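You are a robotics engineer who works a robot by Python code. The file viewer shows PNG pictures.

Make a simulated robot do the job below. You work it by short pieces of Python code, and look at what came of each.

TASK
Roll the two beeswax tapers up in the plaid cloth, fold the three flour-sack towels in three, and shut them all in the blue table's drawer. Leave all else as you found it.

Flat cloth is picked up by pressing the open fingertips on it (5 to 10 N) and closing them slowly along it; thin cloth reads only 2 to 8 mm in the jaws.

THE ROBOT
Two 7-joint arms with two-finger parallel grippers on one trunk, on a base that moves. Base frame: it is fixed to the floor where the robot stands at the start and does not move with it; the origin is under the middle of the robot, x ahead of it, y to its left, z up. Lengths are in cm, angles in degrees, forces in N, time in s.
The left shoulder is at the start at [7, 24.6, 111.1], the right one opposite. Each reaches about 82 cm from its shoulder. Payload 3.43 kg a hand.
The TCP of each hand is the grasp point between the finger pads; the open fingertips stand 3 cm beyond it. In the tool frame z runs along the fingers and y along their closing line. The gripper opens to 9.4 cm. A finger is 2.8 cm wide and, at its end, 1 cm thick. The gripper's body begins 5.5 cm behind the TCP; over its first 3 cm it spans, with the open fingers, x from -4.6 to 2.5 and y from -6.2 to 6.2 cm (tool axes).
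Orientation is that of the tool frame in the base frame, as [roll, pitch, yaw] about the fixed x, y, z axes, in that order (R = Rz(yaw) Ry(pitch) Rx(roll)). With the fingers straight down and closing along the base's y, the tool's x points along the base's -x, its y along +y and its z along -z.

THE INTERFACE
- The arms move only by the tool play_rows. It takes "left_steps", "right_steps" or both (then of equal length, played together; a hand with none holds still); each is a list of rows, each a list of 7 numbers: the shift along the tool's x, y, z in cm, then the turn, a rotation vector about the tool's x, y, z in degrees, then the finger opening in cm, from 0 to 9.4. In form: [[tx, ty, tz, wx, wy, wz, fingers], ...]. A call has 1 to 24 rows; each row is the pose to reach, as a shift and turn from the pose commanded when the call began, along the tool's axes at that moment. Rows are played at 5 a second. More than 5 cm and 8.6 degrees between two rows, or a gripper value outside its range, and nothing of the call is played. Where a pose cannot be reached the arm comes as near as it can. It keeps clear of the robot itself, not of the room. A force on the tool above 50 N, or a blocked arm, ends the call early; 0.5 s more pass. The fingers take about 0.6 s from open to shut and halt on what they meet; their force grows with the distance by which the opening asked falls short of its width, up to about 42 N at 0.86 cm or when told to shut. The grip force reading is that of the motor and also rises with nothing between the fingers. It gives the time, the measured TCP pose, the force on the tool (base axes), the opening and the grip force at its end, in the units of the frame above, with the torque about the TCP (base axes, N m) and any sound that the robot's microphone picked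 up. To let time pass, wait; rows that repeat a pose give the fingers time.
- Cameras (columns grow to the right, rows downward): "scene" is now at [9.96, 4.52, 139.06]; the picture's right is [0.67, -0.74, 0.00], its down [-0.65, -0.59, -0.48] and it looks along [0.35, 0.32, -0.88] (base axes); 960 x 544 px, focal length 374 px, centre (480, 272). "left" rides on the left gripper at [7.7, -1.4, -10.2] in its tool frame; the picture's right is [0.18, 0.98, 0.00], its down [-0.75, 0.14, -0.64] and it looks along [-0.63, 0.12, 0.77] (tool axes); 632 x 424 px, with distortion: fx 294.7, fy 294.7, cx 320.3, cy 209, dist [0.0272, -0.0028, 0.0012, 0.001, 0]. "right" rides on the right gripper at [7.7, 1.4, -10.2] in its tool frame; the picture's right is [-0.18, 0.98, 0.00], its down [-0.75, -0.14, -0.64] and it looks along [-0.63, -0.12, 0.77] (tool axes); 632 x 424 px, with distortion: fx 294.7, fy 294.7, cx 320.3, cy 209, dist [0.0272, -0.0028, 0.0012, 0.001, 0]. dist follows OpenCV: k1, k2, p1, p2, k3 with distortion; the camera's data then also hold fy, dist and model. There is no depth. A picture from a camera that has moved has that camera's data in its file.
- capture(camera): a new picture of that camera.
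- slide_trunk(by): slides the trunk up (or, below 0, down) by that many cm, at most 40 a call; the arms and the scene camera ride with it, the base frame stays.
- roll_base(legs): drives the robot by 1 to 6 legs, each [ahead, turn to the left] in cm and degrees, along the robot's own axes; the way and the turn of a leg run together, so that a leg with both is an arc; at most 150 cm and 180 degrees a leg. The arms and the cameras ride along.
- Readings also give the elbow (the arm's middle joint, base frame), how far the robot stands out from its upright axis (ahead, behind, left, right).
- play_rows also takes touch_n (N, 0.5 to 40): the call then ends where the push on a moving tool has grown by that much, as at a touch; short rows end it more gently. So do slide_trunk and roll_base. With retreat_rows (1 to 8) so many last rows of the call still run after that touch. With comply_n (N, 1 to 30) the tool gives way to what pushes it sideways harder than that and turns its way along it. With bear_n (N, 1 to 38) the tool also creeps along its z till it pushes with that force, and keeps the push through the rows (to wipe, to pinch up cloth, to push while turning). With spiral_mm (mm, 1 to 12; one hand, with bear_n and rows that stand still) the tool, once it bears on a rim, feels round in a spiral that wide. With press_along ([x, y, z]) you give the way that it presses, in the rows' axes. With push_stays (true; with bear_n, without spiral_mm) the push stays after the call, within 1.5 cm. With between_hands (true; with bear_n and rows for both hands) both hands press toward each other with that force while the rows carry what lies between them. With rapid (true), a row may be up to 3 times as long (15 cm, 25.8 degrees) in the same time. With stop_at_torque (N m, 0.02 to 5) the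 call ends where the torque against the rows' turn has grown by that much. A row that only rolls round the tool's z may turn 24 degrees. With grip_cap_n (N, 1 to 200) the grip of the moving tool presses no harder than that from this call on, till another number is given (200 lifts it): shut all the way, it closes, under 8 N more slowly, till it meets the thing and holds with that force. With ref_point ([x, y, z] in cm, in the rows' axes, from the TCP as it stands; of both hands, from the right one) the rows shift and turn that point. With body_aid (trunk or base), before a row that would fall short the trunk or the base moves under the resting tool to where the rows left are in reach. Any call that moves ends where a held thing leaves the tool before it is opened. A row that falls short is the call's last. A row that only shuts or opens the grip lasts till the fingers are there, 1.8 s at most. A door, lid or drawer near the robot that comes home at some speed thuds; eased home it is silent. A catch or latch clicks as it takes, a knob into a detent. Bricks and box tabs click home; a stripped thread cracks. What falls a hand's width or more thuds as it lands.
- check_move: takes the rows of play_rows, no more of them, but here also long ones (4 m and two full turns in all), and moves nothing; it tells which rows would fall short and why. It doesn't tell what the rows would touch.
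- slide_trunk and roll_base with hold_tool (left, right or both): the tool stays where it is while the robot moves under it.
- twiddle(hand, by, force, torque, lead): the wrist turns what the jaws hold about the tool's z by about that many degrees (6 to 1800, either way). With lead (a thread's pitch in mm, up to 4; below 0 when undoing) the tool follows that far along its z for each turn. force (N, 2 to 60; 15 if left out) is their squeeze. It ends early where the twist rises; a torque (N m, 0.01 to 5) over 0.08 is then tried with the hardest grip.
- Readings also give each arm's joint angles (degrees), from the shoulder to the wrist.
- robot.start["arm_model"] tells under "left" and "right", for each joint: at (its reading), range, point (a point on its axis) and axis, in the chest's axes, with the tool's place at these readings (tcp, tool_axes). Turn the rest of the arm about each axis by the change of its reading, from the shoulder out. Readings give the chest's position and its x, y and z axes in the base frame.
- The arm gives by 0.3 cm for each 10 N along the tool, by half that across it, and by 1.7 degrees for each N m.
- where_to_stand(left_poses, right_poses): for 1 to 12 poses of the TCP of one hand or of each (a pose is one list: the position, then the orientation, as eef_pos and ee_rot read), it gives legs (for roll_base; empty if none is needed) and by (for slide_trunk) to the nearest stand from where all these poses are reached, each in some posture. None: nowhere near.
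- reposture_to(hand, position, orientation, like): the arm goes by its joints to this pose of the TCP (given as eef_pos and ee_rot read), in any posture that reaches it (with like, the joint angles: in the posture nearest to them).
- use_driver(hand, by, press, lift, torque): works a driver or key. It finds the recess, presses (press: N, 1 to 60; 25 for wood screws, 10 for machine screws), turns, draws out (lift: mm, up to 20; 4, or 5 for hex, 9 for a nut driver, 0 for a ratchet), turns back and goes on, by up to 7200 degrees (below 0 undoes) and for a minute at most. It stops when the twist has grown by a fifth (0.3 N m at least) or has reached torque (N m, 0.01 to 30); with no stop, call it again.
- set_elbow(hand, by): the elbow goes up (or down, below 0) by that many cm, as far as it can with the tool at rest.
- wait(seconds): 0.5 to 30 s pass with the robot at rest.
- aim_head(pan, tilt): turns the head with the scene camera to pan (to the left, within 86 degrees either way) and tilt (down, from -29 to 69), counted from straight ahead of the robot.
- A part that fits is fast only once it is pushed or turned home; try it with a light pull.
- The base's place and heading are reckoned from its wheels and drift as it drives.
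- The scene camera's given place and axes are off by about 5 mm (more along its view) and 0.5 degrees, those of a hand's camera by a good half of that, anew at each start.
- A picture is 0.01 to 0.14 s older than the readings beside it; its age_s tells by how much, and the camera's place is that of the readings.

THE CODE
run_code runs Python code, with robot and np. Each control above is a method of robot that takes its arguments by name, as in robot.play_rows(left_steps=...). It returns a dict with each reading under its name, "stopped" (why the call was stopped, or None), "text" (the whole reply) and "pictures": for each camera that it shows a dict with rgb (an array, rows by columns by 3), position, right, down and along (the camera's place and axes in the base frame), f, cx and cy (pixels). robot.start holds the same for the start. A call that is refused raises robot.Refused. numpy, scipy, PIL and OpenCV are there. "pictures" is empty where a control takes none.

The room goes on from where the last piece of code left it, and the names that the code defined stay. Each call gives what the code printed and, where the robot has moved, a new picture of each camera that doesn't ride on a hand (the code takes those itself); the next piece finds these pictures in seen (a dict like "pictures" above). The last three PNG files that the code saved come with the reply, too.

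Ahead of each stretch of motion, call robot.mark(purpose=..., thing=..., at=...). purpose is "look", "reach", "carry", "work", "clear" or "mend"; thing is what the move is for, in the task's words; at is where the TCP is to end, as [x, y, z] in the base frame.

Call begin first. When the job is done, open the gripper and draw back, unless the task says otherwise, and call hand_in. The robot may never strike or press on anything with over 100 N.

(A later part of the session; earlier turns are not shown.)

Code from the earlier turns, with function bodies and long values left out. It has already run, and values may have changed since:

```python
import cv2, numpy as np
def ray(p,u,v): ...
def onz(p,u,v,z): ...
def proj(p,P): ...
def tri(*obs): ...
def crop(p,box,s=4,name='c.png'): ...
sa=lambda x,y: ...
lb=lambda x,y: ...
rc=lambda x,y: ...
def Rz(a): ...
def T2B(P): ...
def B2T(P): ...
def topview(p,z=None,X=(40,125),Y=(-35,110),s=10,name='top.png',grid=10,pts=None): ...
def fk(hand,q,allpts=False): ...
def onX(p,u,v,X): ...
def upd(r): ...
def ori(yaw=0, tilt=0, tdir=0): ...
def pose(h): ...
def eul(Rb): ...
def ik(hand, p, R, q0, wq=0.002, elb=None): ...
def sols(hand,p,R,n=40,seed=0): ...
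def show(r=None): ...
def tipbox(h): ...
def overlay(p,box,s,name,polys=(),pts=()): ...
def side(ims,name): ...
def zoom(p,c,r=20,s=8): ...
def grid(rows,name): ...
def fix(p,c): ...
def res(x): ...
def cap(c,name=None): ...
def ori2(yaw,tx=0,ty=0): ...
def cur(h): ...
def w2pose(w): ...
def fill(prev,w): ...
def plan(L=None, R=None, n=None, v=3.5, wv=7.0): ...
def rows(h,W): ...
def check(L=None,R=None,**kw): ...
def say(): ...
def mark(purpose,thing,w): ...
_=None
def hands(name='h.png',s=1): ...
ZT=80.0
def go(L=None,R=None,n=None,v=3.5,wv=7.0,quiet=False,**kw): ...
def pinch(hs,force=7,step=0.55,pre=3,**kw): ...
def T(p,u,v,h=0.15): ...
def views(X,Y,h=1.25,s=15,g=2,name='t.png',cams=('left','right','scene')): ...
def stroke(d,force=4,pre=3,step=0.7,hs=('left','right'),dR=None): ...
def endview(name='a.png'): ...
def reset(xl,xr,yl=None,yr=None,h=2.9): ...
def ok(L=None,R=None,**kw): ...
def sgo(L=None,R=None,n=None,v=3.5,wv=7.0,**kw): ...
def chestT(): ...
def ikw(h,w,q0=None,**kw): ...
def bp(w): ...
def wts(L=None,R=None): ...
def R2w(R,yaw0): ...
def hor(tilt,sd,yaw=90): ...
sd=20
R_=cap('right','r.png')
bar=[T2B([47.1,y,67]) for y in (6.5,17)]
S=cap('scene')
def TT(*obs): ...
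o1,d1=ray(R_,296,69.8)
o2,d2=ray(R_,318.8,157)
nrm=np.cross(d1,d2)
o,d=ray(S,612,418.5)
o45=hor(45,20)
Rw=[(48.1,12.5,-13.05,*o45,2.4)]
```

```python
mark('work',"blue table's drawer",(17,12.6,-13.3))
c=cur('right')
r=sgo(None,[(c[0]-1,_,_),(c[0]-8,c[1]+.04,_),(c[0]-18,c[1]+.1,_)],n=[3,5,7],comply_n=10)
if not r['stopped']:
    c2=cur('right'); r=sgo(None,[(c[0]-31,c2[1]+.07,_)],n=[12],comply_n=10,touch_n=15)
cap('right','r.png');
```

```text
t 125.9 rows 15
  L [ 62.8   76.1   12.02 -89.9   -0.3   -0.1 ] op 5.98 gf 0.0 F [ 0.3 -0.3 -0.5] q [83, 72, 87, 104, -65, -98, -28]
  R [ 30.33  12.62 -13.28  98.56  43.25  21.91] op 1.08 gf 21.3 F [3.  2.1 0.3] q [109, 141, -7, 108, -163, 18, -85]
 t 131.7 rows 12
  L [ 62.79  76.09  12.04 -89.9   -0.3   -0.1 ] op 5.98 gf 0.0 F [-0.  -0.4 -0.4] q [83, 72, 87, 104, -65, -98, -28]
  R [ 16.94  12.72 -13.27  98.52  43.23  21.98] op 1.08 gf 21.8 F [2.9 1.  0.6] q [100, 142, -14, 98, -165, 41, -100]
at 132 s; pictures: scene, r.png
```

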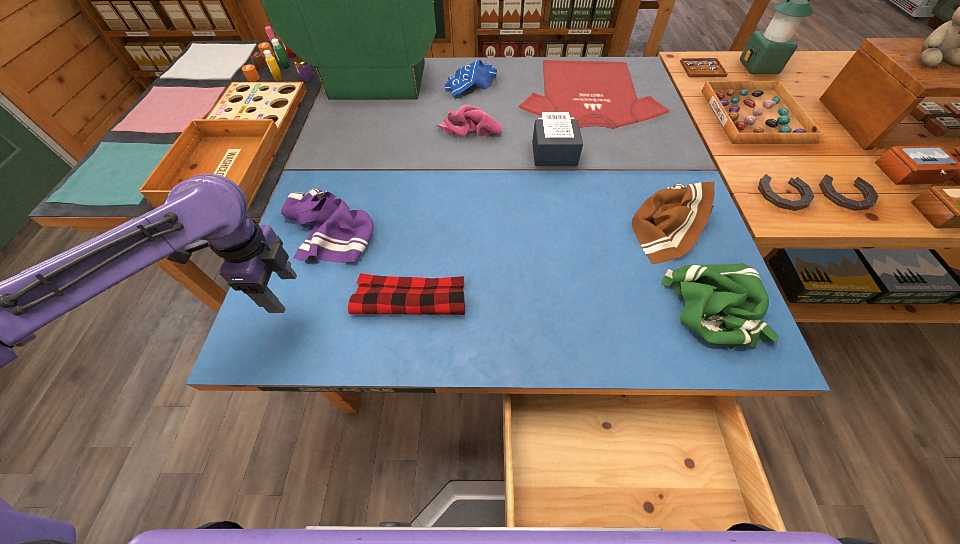

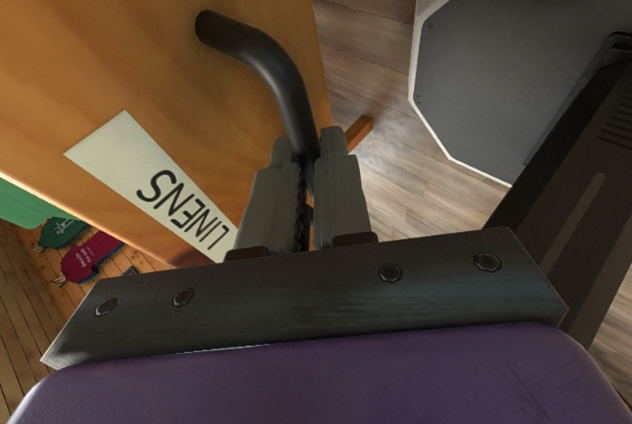

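```python
S=cap('scene'); crop(S,(480,380,810,544),4,'a.png')
for h in (-6,-7,-8): print(h,T(S,503,400,h),T(S,510.5,400,h),T(S,506,520,h),T(S,514,520,h),T(S,731,400,h),T(S,738,400,h),T(S,782,525,h))
for h in (-15,-16,-17,-18): print(h,T(S,713,400,h),T(S,755,520,h))
c=cur('right'); zt=pose('right')[1][:,2]
p1=c[:3]-4*zt
Rw=[(_,_,_,_,_,_,2.4),(*p1,_,_,_,3),(14,0,-2,95,25,25,4),(26,-12,6,90,10,20,6)]
print(ok(None,Rw))
print(ok(None,Rw+[(45,0,10,90,0,20),(58,30,8,90,0,20),(66.8,55.8,4,90,0,20)]))
```

```text
-6 [49.17 36.1  -6.  ] [49.17 34.61 -6.  ] [29.33 36.2  -6.  ] [29.34 34.86 -6.  ] [49.31 -8.96 -6.  ] [ 49.31 -10.34  -6.  ] [28.84 -9.67 -6.  ]
-7 [49.45 36.04 -7.  ] [49.46 34.54 -7.  ] [29.36 36.15 -7.  ] [29.36 34.79 -7.  ] [49.59 -9.61 -7.  ] [ 49.6  -11.01  -7.  ] [ 28.86 -10.33  -7.  ]
-8 [49.74 35.99 -8.  ] [49.75 34.46 -8.  ] [29.38 36.1  -8.  ] [29.39 34.72 -8.  ] [ 49.88 -10.26  -8.  ] [ 49.89 -11.68  -8.  ] [ 28.88 -10.99  -8.  ]
-15 [ 51.9  -10.86 -15.  ] [ 29.76 -10.93 -15.  ]
-16 [ 52.19 -11.46 -16.  ] [ 29.78 -11.54 -16.  ]
-17 [ 52.48 -12.07 -17.  ] [ 29.81 -12.14 -17.  ]
-18 [ 52.77 -12.67 -18.  ] [ 29.84 -12.75 -18.  ]
True
CHECK: right hand would fall short: row 12, 13, 14, 15, 16, 17, 18, 19, 20, 21, 22, 23, 24 (row 12: joint 2, 5 at its end (1 is at the shoulder); short by 2.9 cm and 1.0 degrees; another posture of the arm reaches the last pose; with body_aid the robot looks for a place from which the rows are in reach)
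False
at 132 s; pictures: scene, a.png
```

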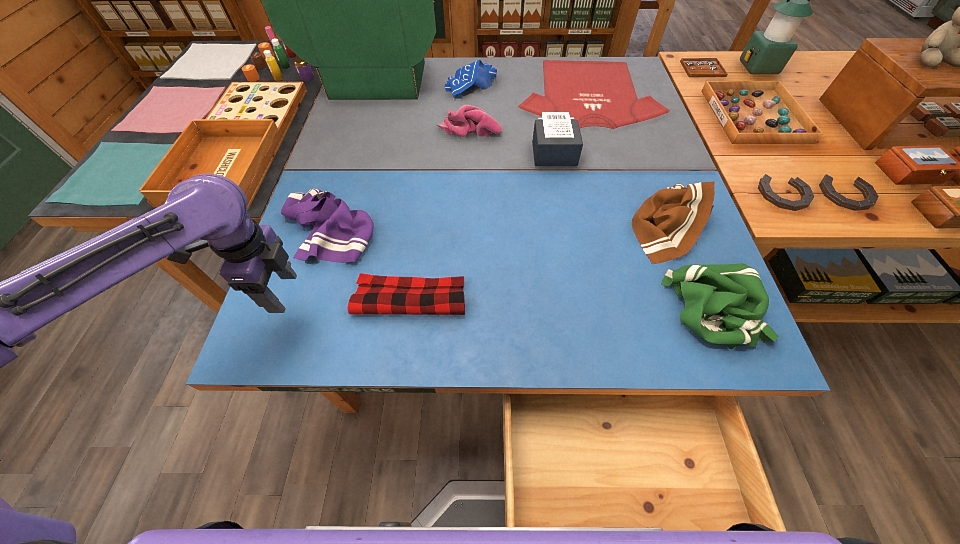

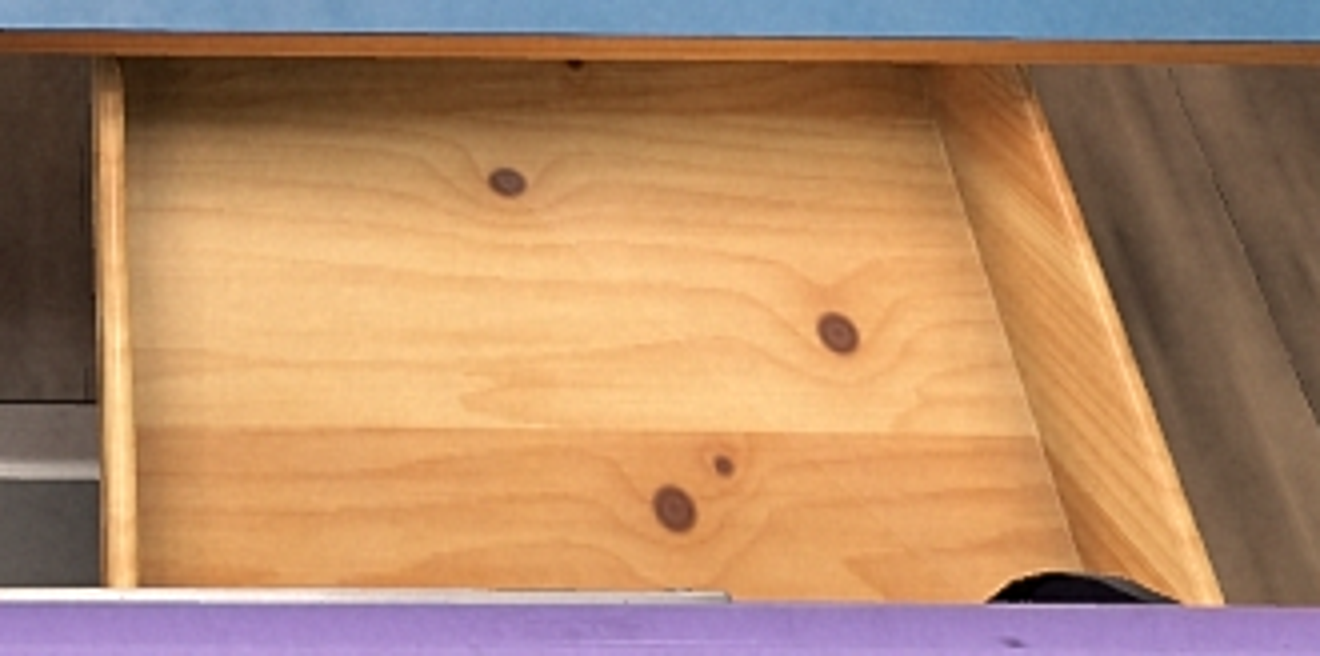

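```python
mark('clear',"blue table's drawer",(26,-12,10))
Rw=[(_,_,_,_,_,_,2.4),(*p1,_,_,_,3),(14,0,-2,95,25,25,4),(26,-12,10,90,10,20,6.5)]
sgo(None,Rw,n=[1,3,None,None],grip_cap_n=200)
def rep(h,w,like):
    b=bp(w); r=upd(robot.reposture_to(hand=h,position=b[:3],orientation=b[3:],like=[float(a) for a in like])); print('rep',r['stopped'],r['time']); say(); return r
w=(50,6,14,90,0,15)
q,e,el=ikw('right',w,q0=[100,70,70,125,-70,-85,0]); print(q,e,el)
mark('reach','plaid cloth',w)
rep('right',w,q)
S=cap('scene'); topview(S,z=ZT+1.4,X=(56,82),Y=(38,74),s=25,grid=2)
```

```text
t 135.6 rows 16
  L [ 62.78  76.12  12.03 -89.9   -0.3   -0.1 ] op 5.98 gf 0.0 F [-0.3 -0.1 -0.2] q [83, 72, 87, 104, -65, -98, -28]
  R [ 25.9  -11.98  10.07  90.06   9.95  20.12] op 6.48 gf 0.1 F [-0.2  0.2  0.8] q [-23, 140, 97, 120, -154, 56, -48]
[100.33 100.58  69.53 129.33 -57.81 -90.7  -35.87] 0.000886817902039128 [  4.64 -53.61  -1.48]
rep None 139.7
  L [ 62.78  76.1   12.04 -89.9   -0.3   -0.1 ] op 5.98 gf 0.1 F [ 0.1 -0.  -0.2] q [82, 72, 88, 104, -65, -98, -28]
  R [49.99  6.02 14.02 89.91 -0.08 14.8 ] op 6.48 gf 0.2 F [0.2 0.  0.1] q [101, 100, 69, 129, -58, -91, -36]
at 140 s; pictures: scene, top.png
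```

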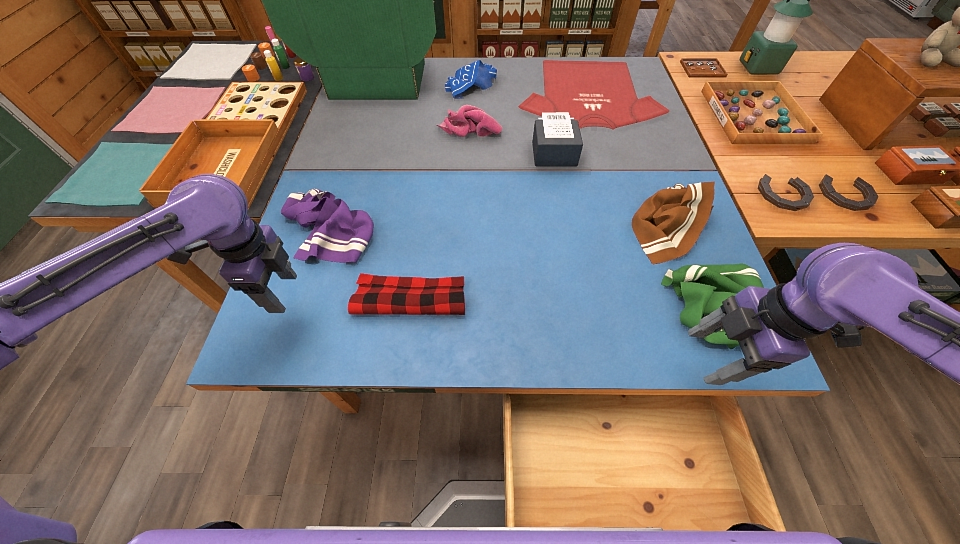

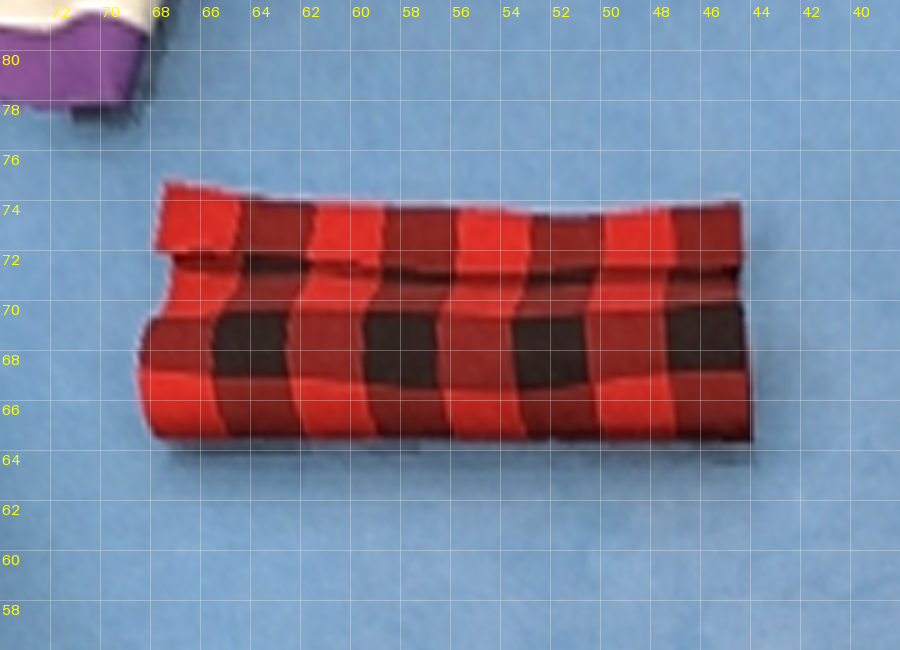

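```python
mark('reach','plaid cloth',(67,55.3,0.85))
Rw=[(58,30,11,90,0,18),(66.3,52.8,6,90,0,20),(67,55.3,0.9,89.5,0,20,6.6)]
sgo(None,Rw,n=[7,7,4],quiet=True)
go(None,[(_,_,_,_,_,_,0),()],n=[1,2],grip_cap_n=10)
cap('right','r.png');
```

```text
t 145.8 rows 3
  L [ 62.77  76.12  12.03 -89.9   -0.3   -0.1 ] op 5.98 gf 0.0 F [-0.1  0.  -0.1] q [82, 72, 88, 104, -65, -98, -28]
  R [66.99 55.37  1.09 89.54 -0.03 20.1 ] op 4.74 gf 11.1 F [-0.5 -0.1  1.8] q [75, -7, 74, 52, -64, -62, -17]
at 146 s; pictures: scene, r.png
```

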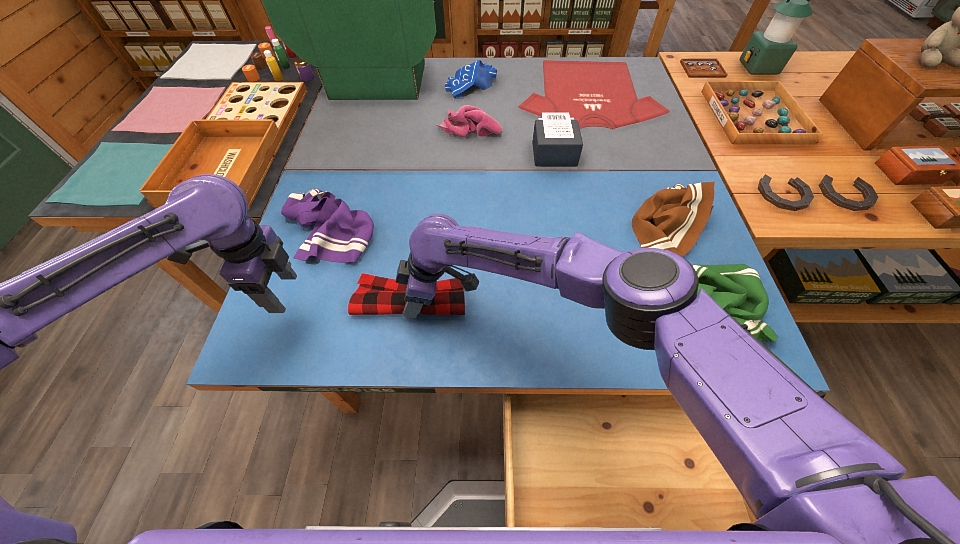

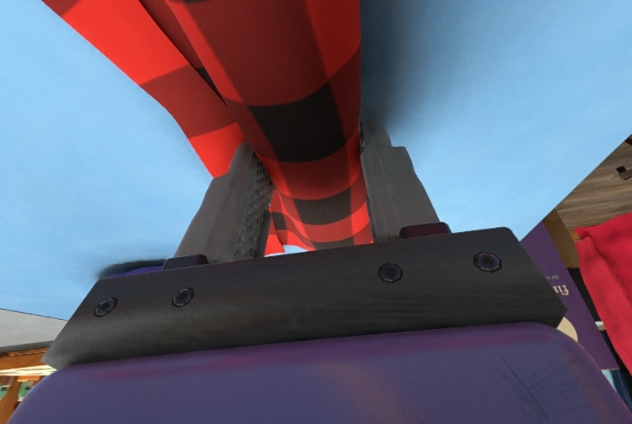

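```python
mark('carry','plaid cloth',(28,12,-13))
sgo(None,[(67.3,55.2,3),(67,52,9)],n=[4,4])
cap('right','r.png'); cap('left','l.png');
```

```text
t 148.0 rows 8
  L [ 62.79  76.13  12.02 -89.9   -0.3   -0.1 ] op 5.98 gf 0.0 F [-0.1 -0.3  0.1] q [82, 72, 88, 104, -65, -98, -28]
  R [66.99 51.99  8.98 89.54 -0.03 20.1 ] op 4.68 gf 8.0 F [ 0.2  0.7 -0.3] q [85, 4, 76, 70, -61, -67, -9]
at 148 s; pictures: scene, r.png, l.png
```

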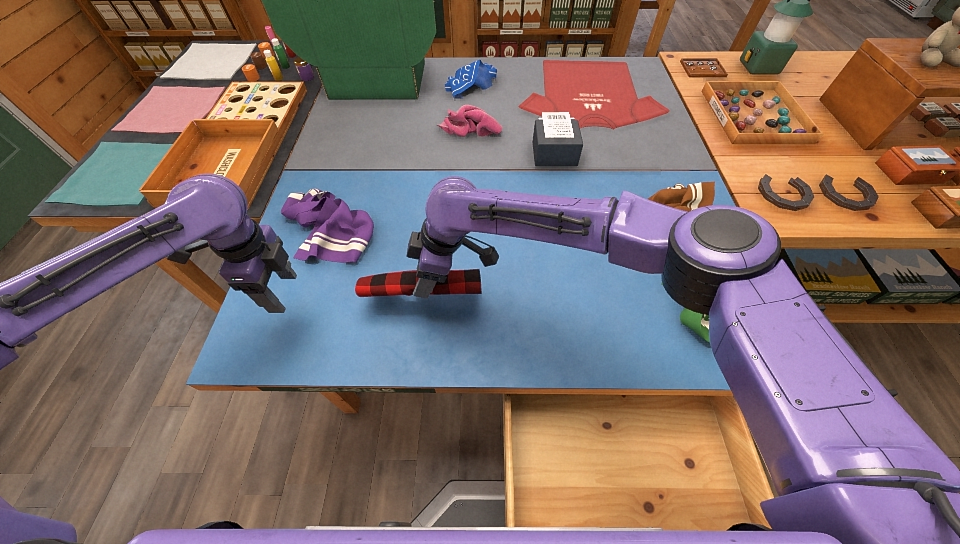

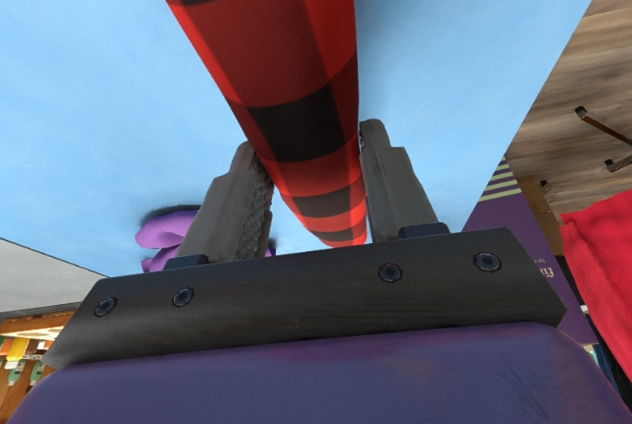

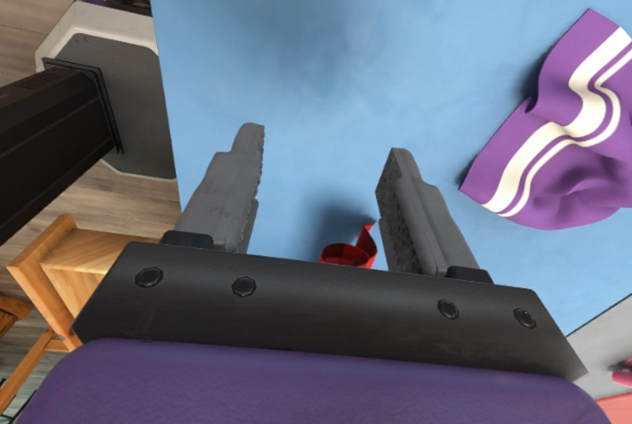

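```python
L=cap('left'); overlay(L,(295,200,405,280),10,'l.png')
print(onX(L,374,222,69.6) if False else '')
def onY(p,u,v,Y):
    o,d=ray(p,u,v);o=B2T(o);d=B2T(d);return (o+d*(Y-o[1])/d[1]-[0,0,ZT]).round(2)
for uv in [(374,222),(366,224),(322,252),(340,243),(376,250)]: print(uv,onY(L,*uv,64.5))
```

```text
(374, 222) [70.34 64.5   3.22]
(366, 224) [69.45 64.5   3.7 ]
(322, 252) [64.98 64.5   8.16]
(340, 243) [66.64 64.5   6.79]
(376, 250) [70.   64.5   7.06]
at 149 s; pictures: l.png
```

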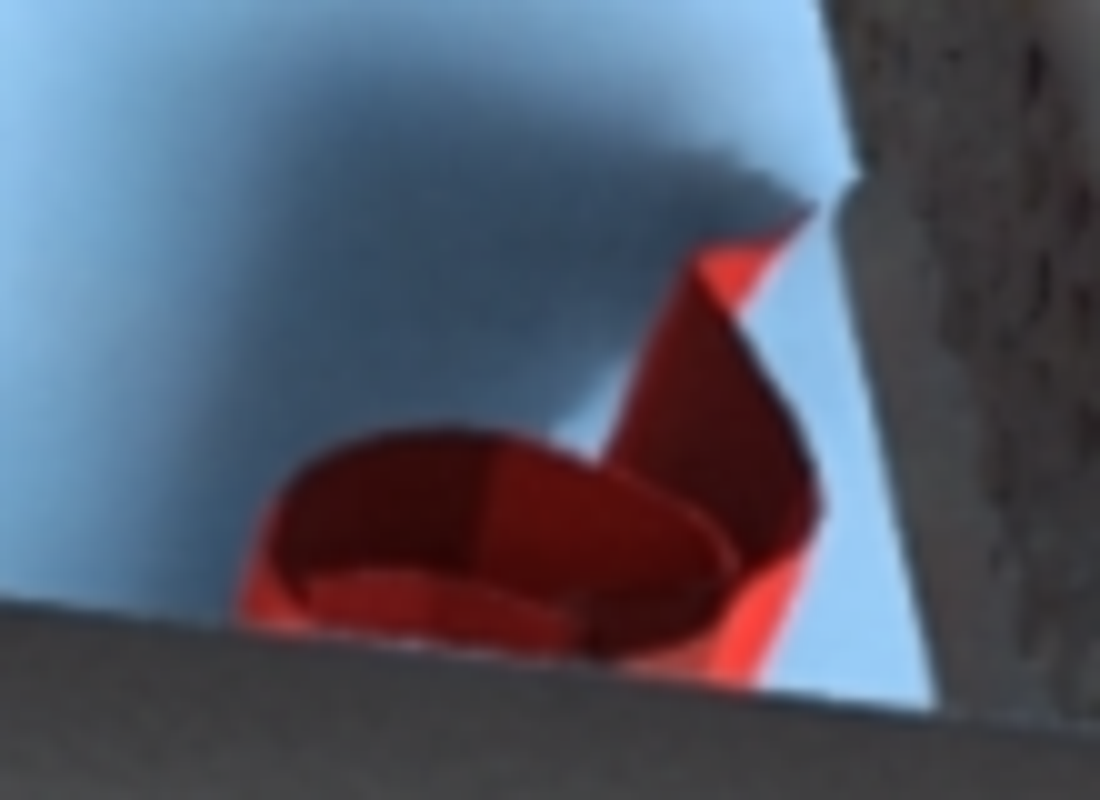

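```python
Rw=[(58,34,9.5),(42,16,7),(33.5,12.3,-2),(33,12.2,-8.3),(36.5,12.2,-10.3),(40.2,12.2,-11.8),(42.3,12.2,-12.8)]
print(ok(None,Rw+[(42.3,12.2,-16)]))
sgo(None,Rw,n=[6,7,5,4,3,3,3])
cap('right','r.png');
```

```text
CHECK: right hand would fall short: row 13, 14 (row 13: joint 4 at its end (1 is at the shoulder); short by 3.0 cm and 0.0 degrees; another posture of the arm reaches the last pose; with body_aid the robot looks for a place from which the rows are in reach)
False
CHECK: right hand would fall short: row 11, 12, 13 (row 11: joint 4 at its end (1 is at the shoulder); short by 2.6 cm and 0.0 degrees; another posture of the arm reaches the last pose; with body_aid the robot looks for a place from which the rows are in reach)
Traceback (most recent call last):
  File "code53", line 4, in <module>
    sgo(None,Rw,n=[6,7,5,4,3,3,3])
    ~~~^^^^^^^^^^^^^^^^^^^^^^^^^^^
  File "code37", line 10, in sgo
    if not ok(L,R,n=n,v=v,wv=wv): raise RuntimeError('not in reach')
                                  ^^^^^^^^^^^^^^^^^^^^^^^^^^^^^^^^^^
RuntimeError: not in reach
at 149 s; pictures: scene
```

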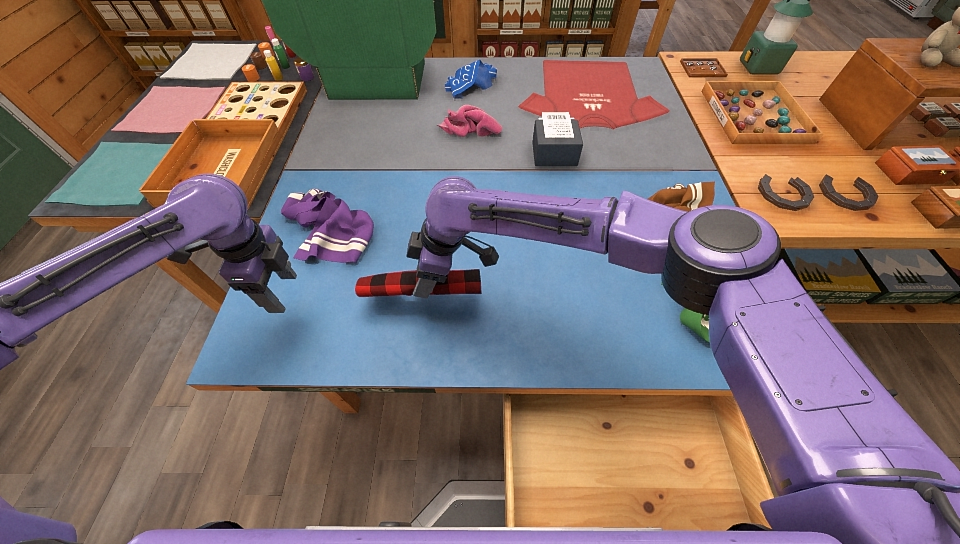

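```python
Rw=[(59,33,9),(47,14,7.2),(40.5,12.2,0),(33,12.2,-8.3),(36.5,12.2,-10.3),(40.2,12.2,-11.8),(42.3,12.2,-12.8)]
print(ok(None,Rw+[(42.3,12.2,-16)]))
sgo(None,Rw,n=[6,7,4,5,3,3,3])
cap('right','r.png');
```

```text
True
 t 156.1 rows 31
  L [ 62.8   76.1   12.03 -89.9   -0.3   -0.1 ] op 5.98 gf 0.1 F [ 0.2 -0.3 -0.1] q [82, 72, 88, 104, -65, -98, -28]
  R [ 42.36  12.32 -12.73  89.55  -0.13  20.1 ] op 4.68 gf 7.6 F [-0.4  0.4 -0.1] q [77, 69, 38, 111, -102, -22, -39]
at 156 s; pictures: scene, r.png
```

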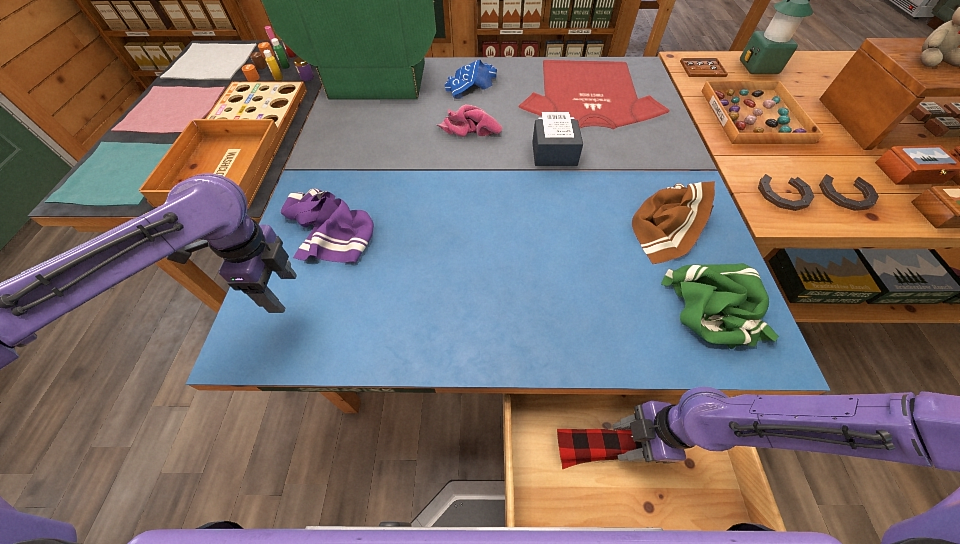

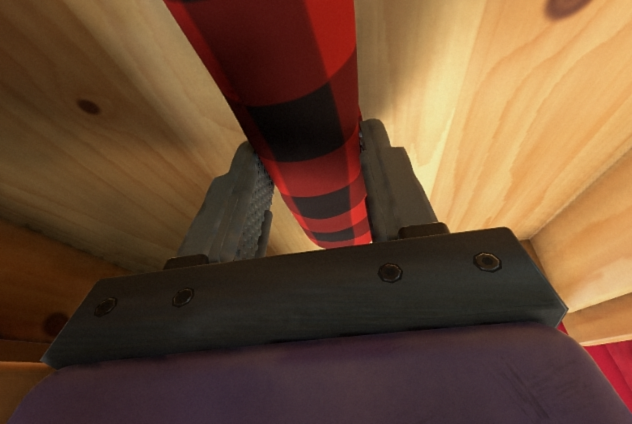

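```python
r=sgo(None,[(42.5,_,-16.5)],n=[10],touch_n=3)
cap('right','r.png');
```

```text
>> stopped in row 5 (right hand): the force on the tool changed by as much as was asked; the commanded pose now lies on the row's line, as far along as the tool got {}
 t 157.5 rows 10
  L [ 62.79  76.09  12.03 -89.9   -0.3   -0.1 ] op 5.98 gf 0.1 F [ 0.1 -0.3 -0.2] q [82, 72, 88, 104, -65, -98, -28]
  R [ 42.4   12.32 -13.6   89.54  -0.03  20.1 ] op 4.68 gf 6.9 F [-0.3  0.7  0.6] q [76, 68, 38, 110, -103, -20, -39]
at 157 s; pictures: scene, r.png
```

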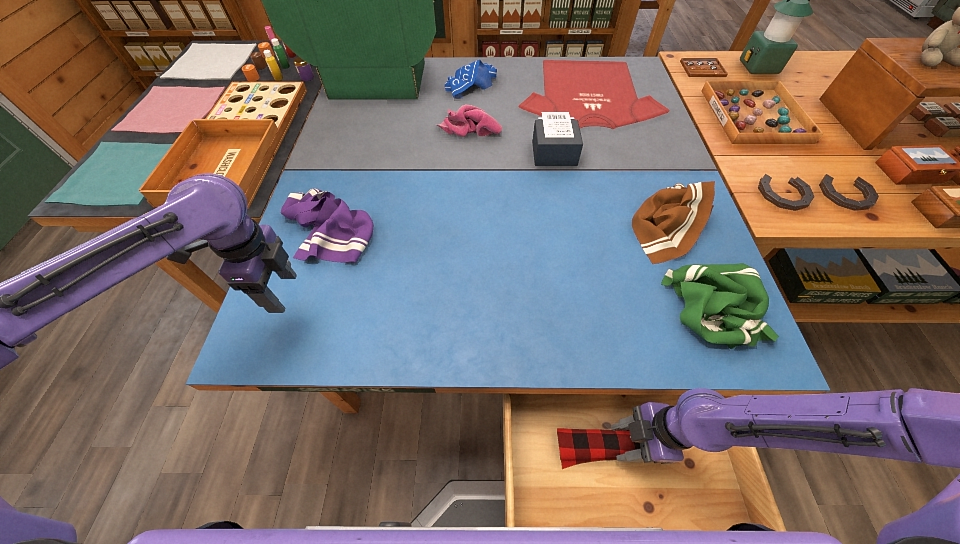

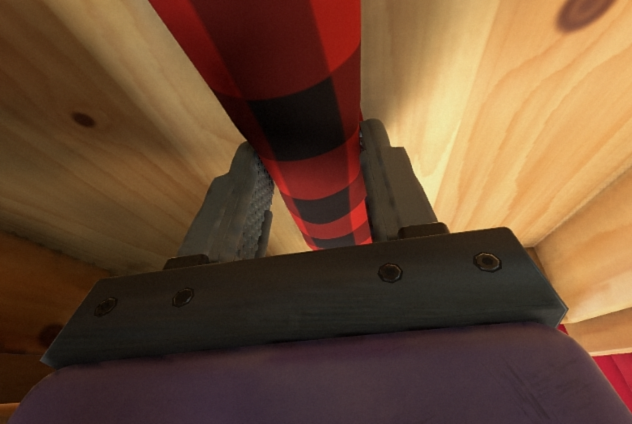

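```python
mark('clear','plaid cloth',(52,14,10))
sgo(None,[(_,_,_,_,_,_,6.2),(42.0,11.5,-9),(43,12,1.5,90,0,14),(52,16,10,90,0,0)],n=[1,3,4,4],grip_cap_n=200)
S=cap('scene')
side([overlay(S,(270,180,385,275),7,None),overlay(S,(540,410,680,480),6,None)],'a.png')
L=cap('left'); overlay(L,(380,0,632,260),4,'l.png')
```

```text
t 160.6 rows 12
  L [ 62.73  76.05  12.1  -89.9   -0.2   -0.  ] op 5.98 gf 0.1 F [-0.   0.2  0. ] q [82, 72, 88, 104, -65, -98, -28]
  R [51.83 15.89 10.06 89.8   0.1   0.2 ] op 6.17 gf 0.0 F [ 0.3 -0.3  0.1] q [106, 69, 55, 132, -74, -85, -3]
at 161 s; pictures: scene, a.png, l.png
```

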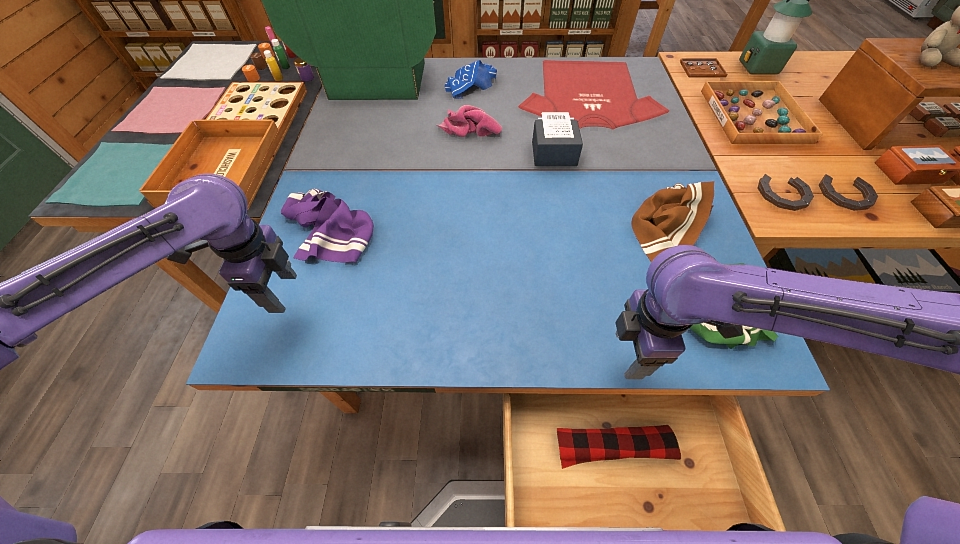

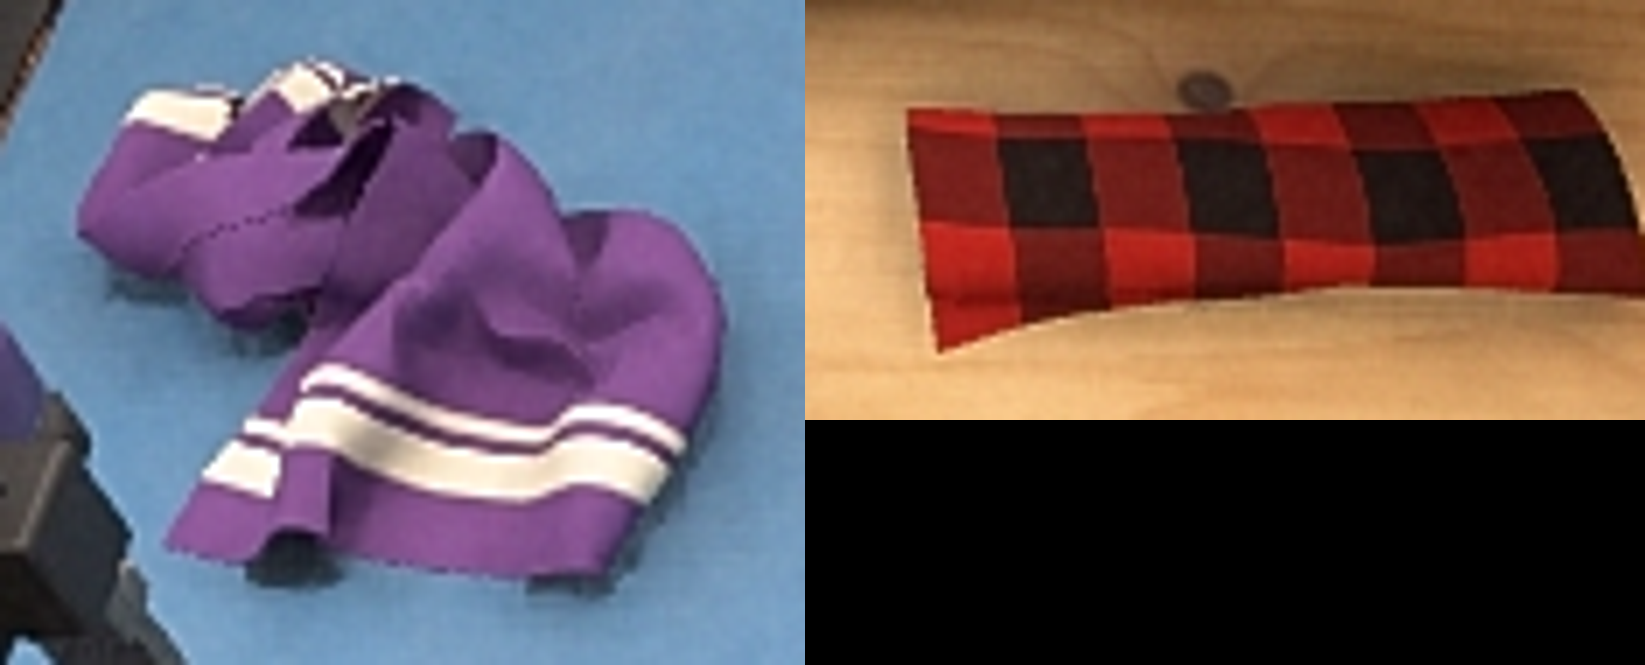

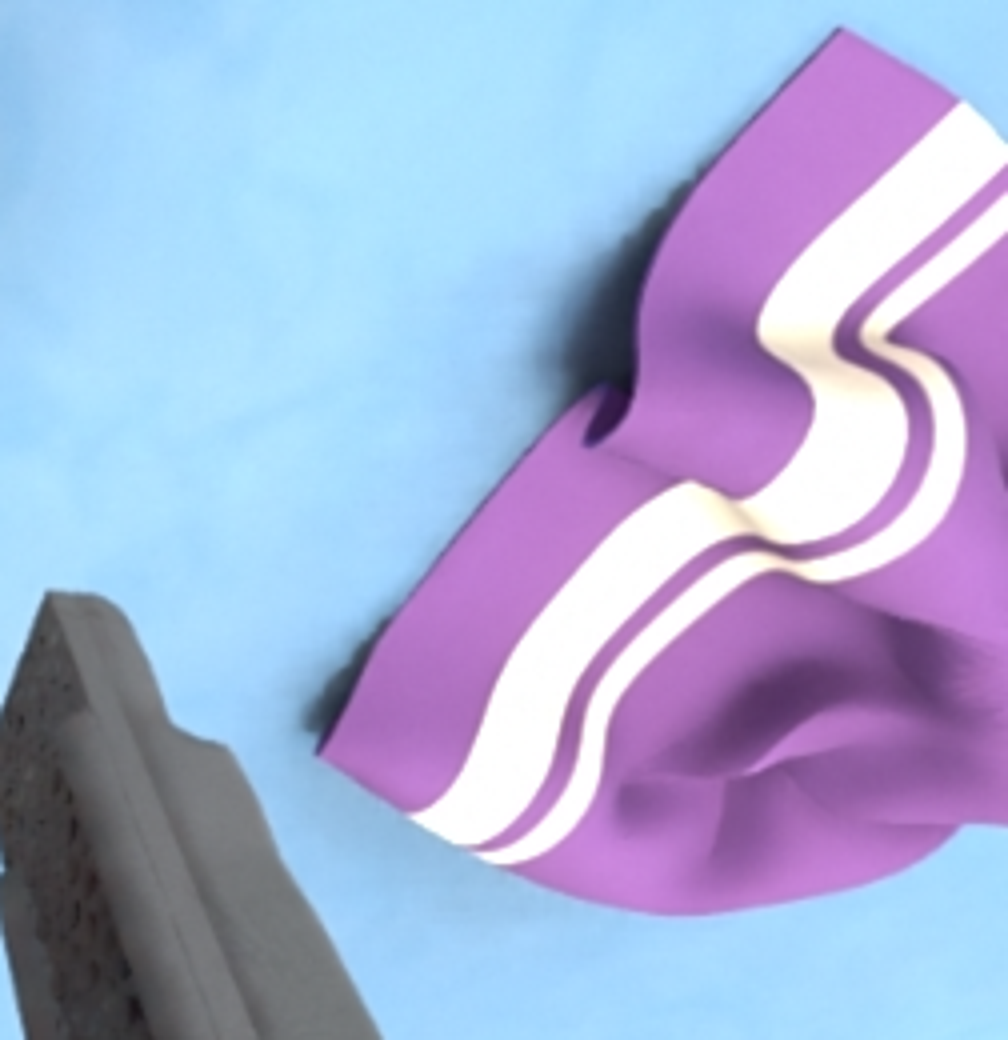

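```python
print(TT((S,294.2,258),(L,590,6.5)))
mark('reach','flour-sack towels',(82,83,4))
r=upd(robot.roll_base(legs=[[6.5,0]])); print(r['stopped'],B2T(r['chest position']))
sgo([(81.5,83,5,-100,0,0,4)])
L=cap('left','l.png'); views((72,100),(66,94),h=0.2,s=24,cams=('left','scene'))
```

```text
(array([79.96, 84.05,  0.05]), array([0.12, 0.12]))
None [ 21.44  40.02 121.07]
 t 164.0 rows 5
  L [  81.52   82.96    4.92 -100.1    -0.13   -0.18] op 3.97 gf 0.1 F [-0.  -0.3 -0.1] q [74, 48, 92, 56, -66, -90, -66]
  R [58.5  16.01 10.01 90.    0.1   0.2 ] op 6.17 gf 0.1 F [-0.1  0.3  0.3] q [106, 69, 55, 132, -74, -85, -3]
at 164 s; pictures: scene, l.png, t.png
```

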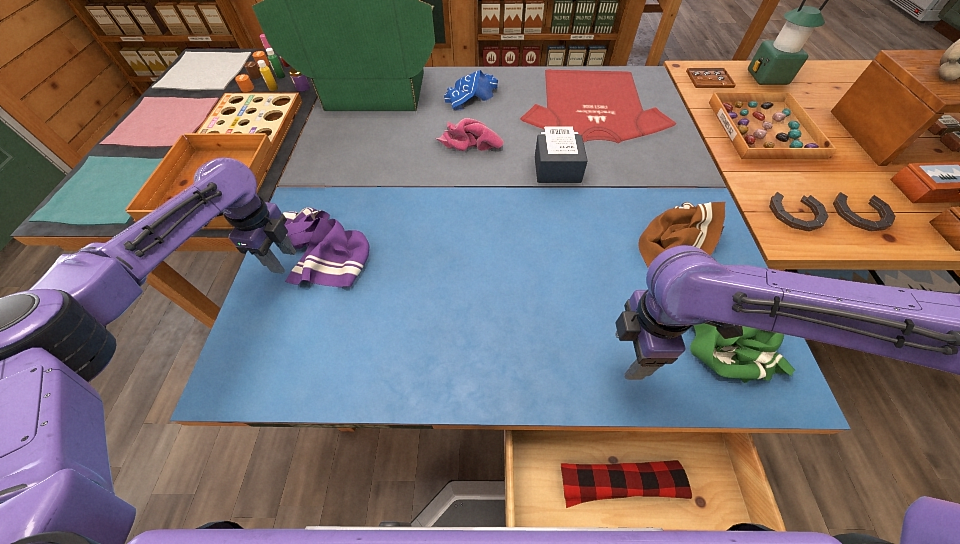

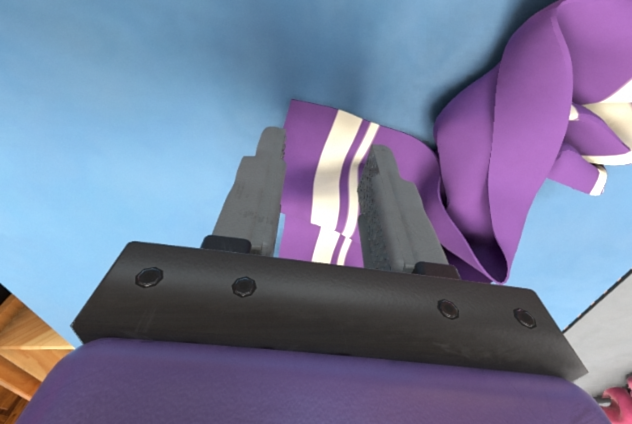

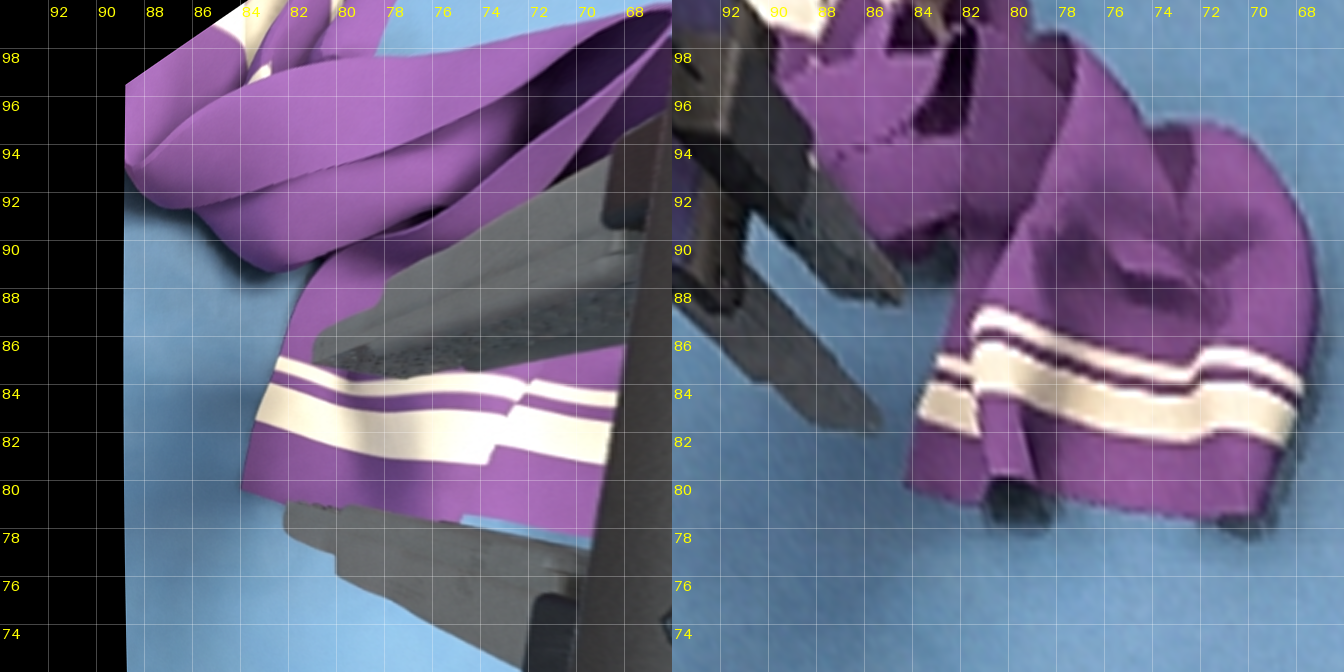

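```python
sgo([(81.5,81.9,0.45,-105,0,0,3.8)],n=[4],quiet=True)
mark('work','flour-sack towels',(81.5,81.9,0))
pinch(['left'],force=6,step=1.3,pre=2)
L=cap('left'); overlay(L,(180,0,480,220),4,'l.png');
```

```text
pinch None  {} t 167.8
  L [  81.57   81.9     0.2  -104.8     0.24    0.14] op 0.22 gf 42.1 F [1.  0.1 6.4] q [71, 44, 90, 51, -68, -83, -74]
  R [58.46 15.98 10.02 90.    0.1   0.2 ] op 6.17 gf 0.1 F [-0.1  0.1  0.5] q [106, 69, 55, 132, -74, -85, -3]
at 168 s; pictures: scene, l.png
```

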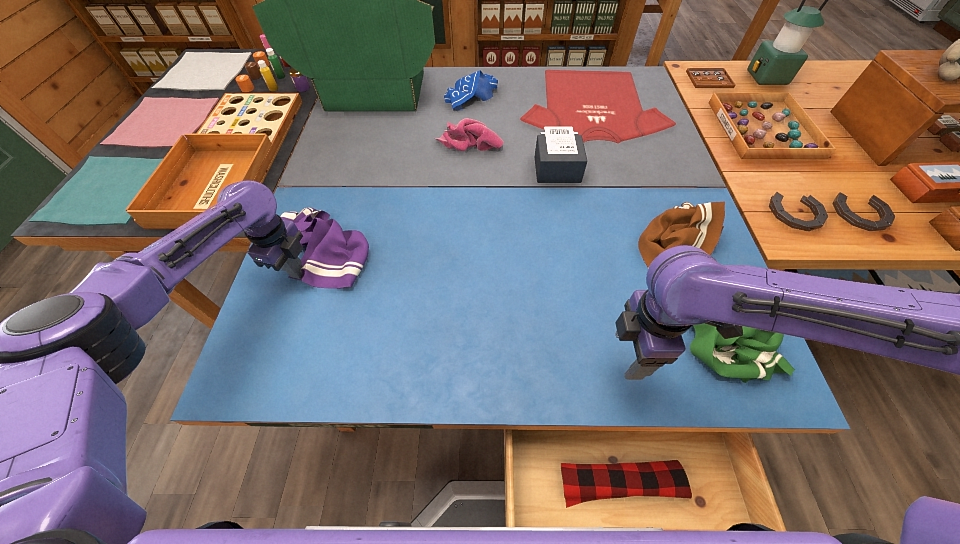

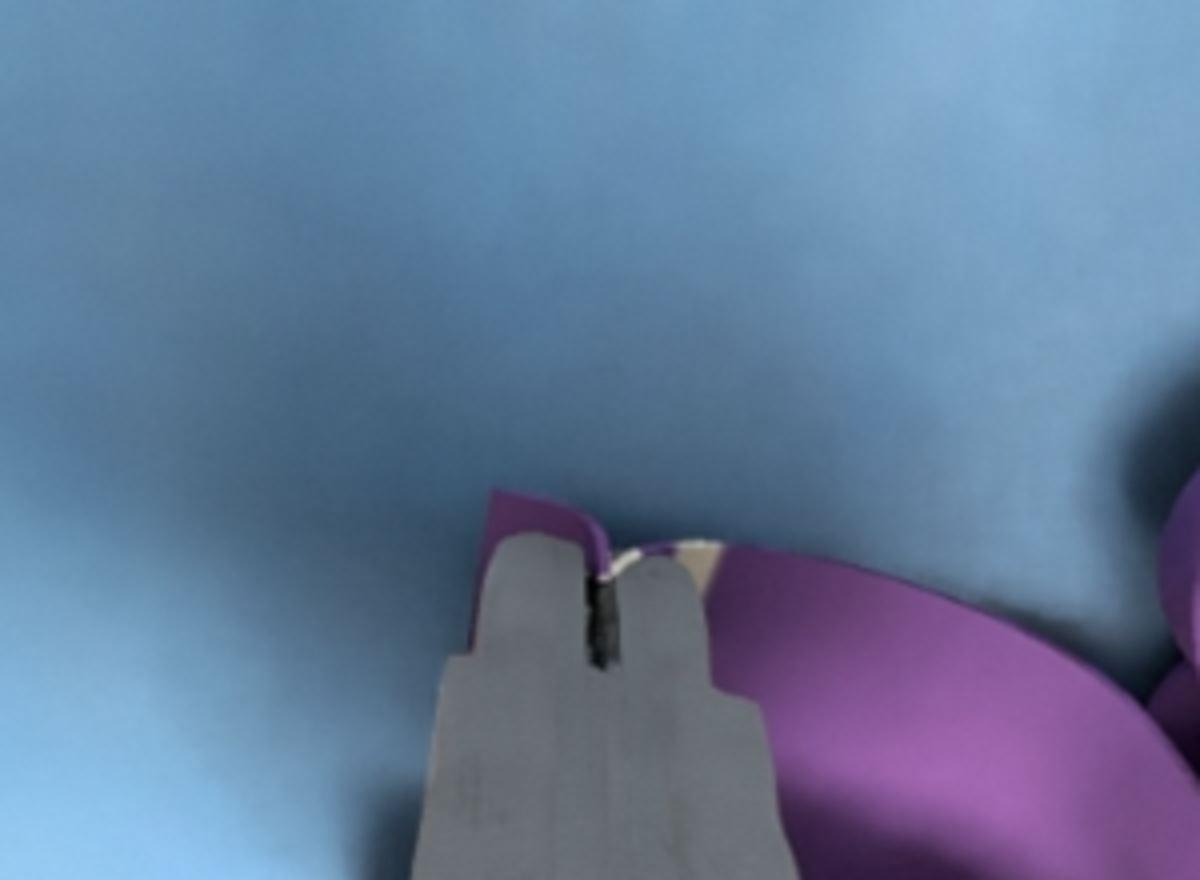

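```python
mark('work','flour-sack towels',(76,45,52))
sgo([(81,80.5,6,-103,3),(78,66,30,-95,25),(76,45,52,-90,50)],n=[4,8,10])
upd(robot.wait(seconds=1.0))
S=cap('scene'); overlay(S,(340,0,600,330),4,'a.png'); hands()
```

```text
t 172.9 rows 22
  L [ 76.09  45.05  51.66 -90.1   49.8   -0.09] op 0.19 gf 41.8 F [ 0.6  1.1 -0.3] q [122, 28, 97, 102, -69, -112, 18]
  R [58.51 16.06 10.01 90.    0.    0.2 ] op 6.17 gf 0.0 F [0.6 0.1 0.7] q [106, 69, 55, 132, -74, -85, -3]
at 174 s; pictures: scene, a.png, h.png
```

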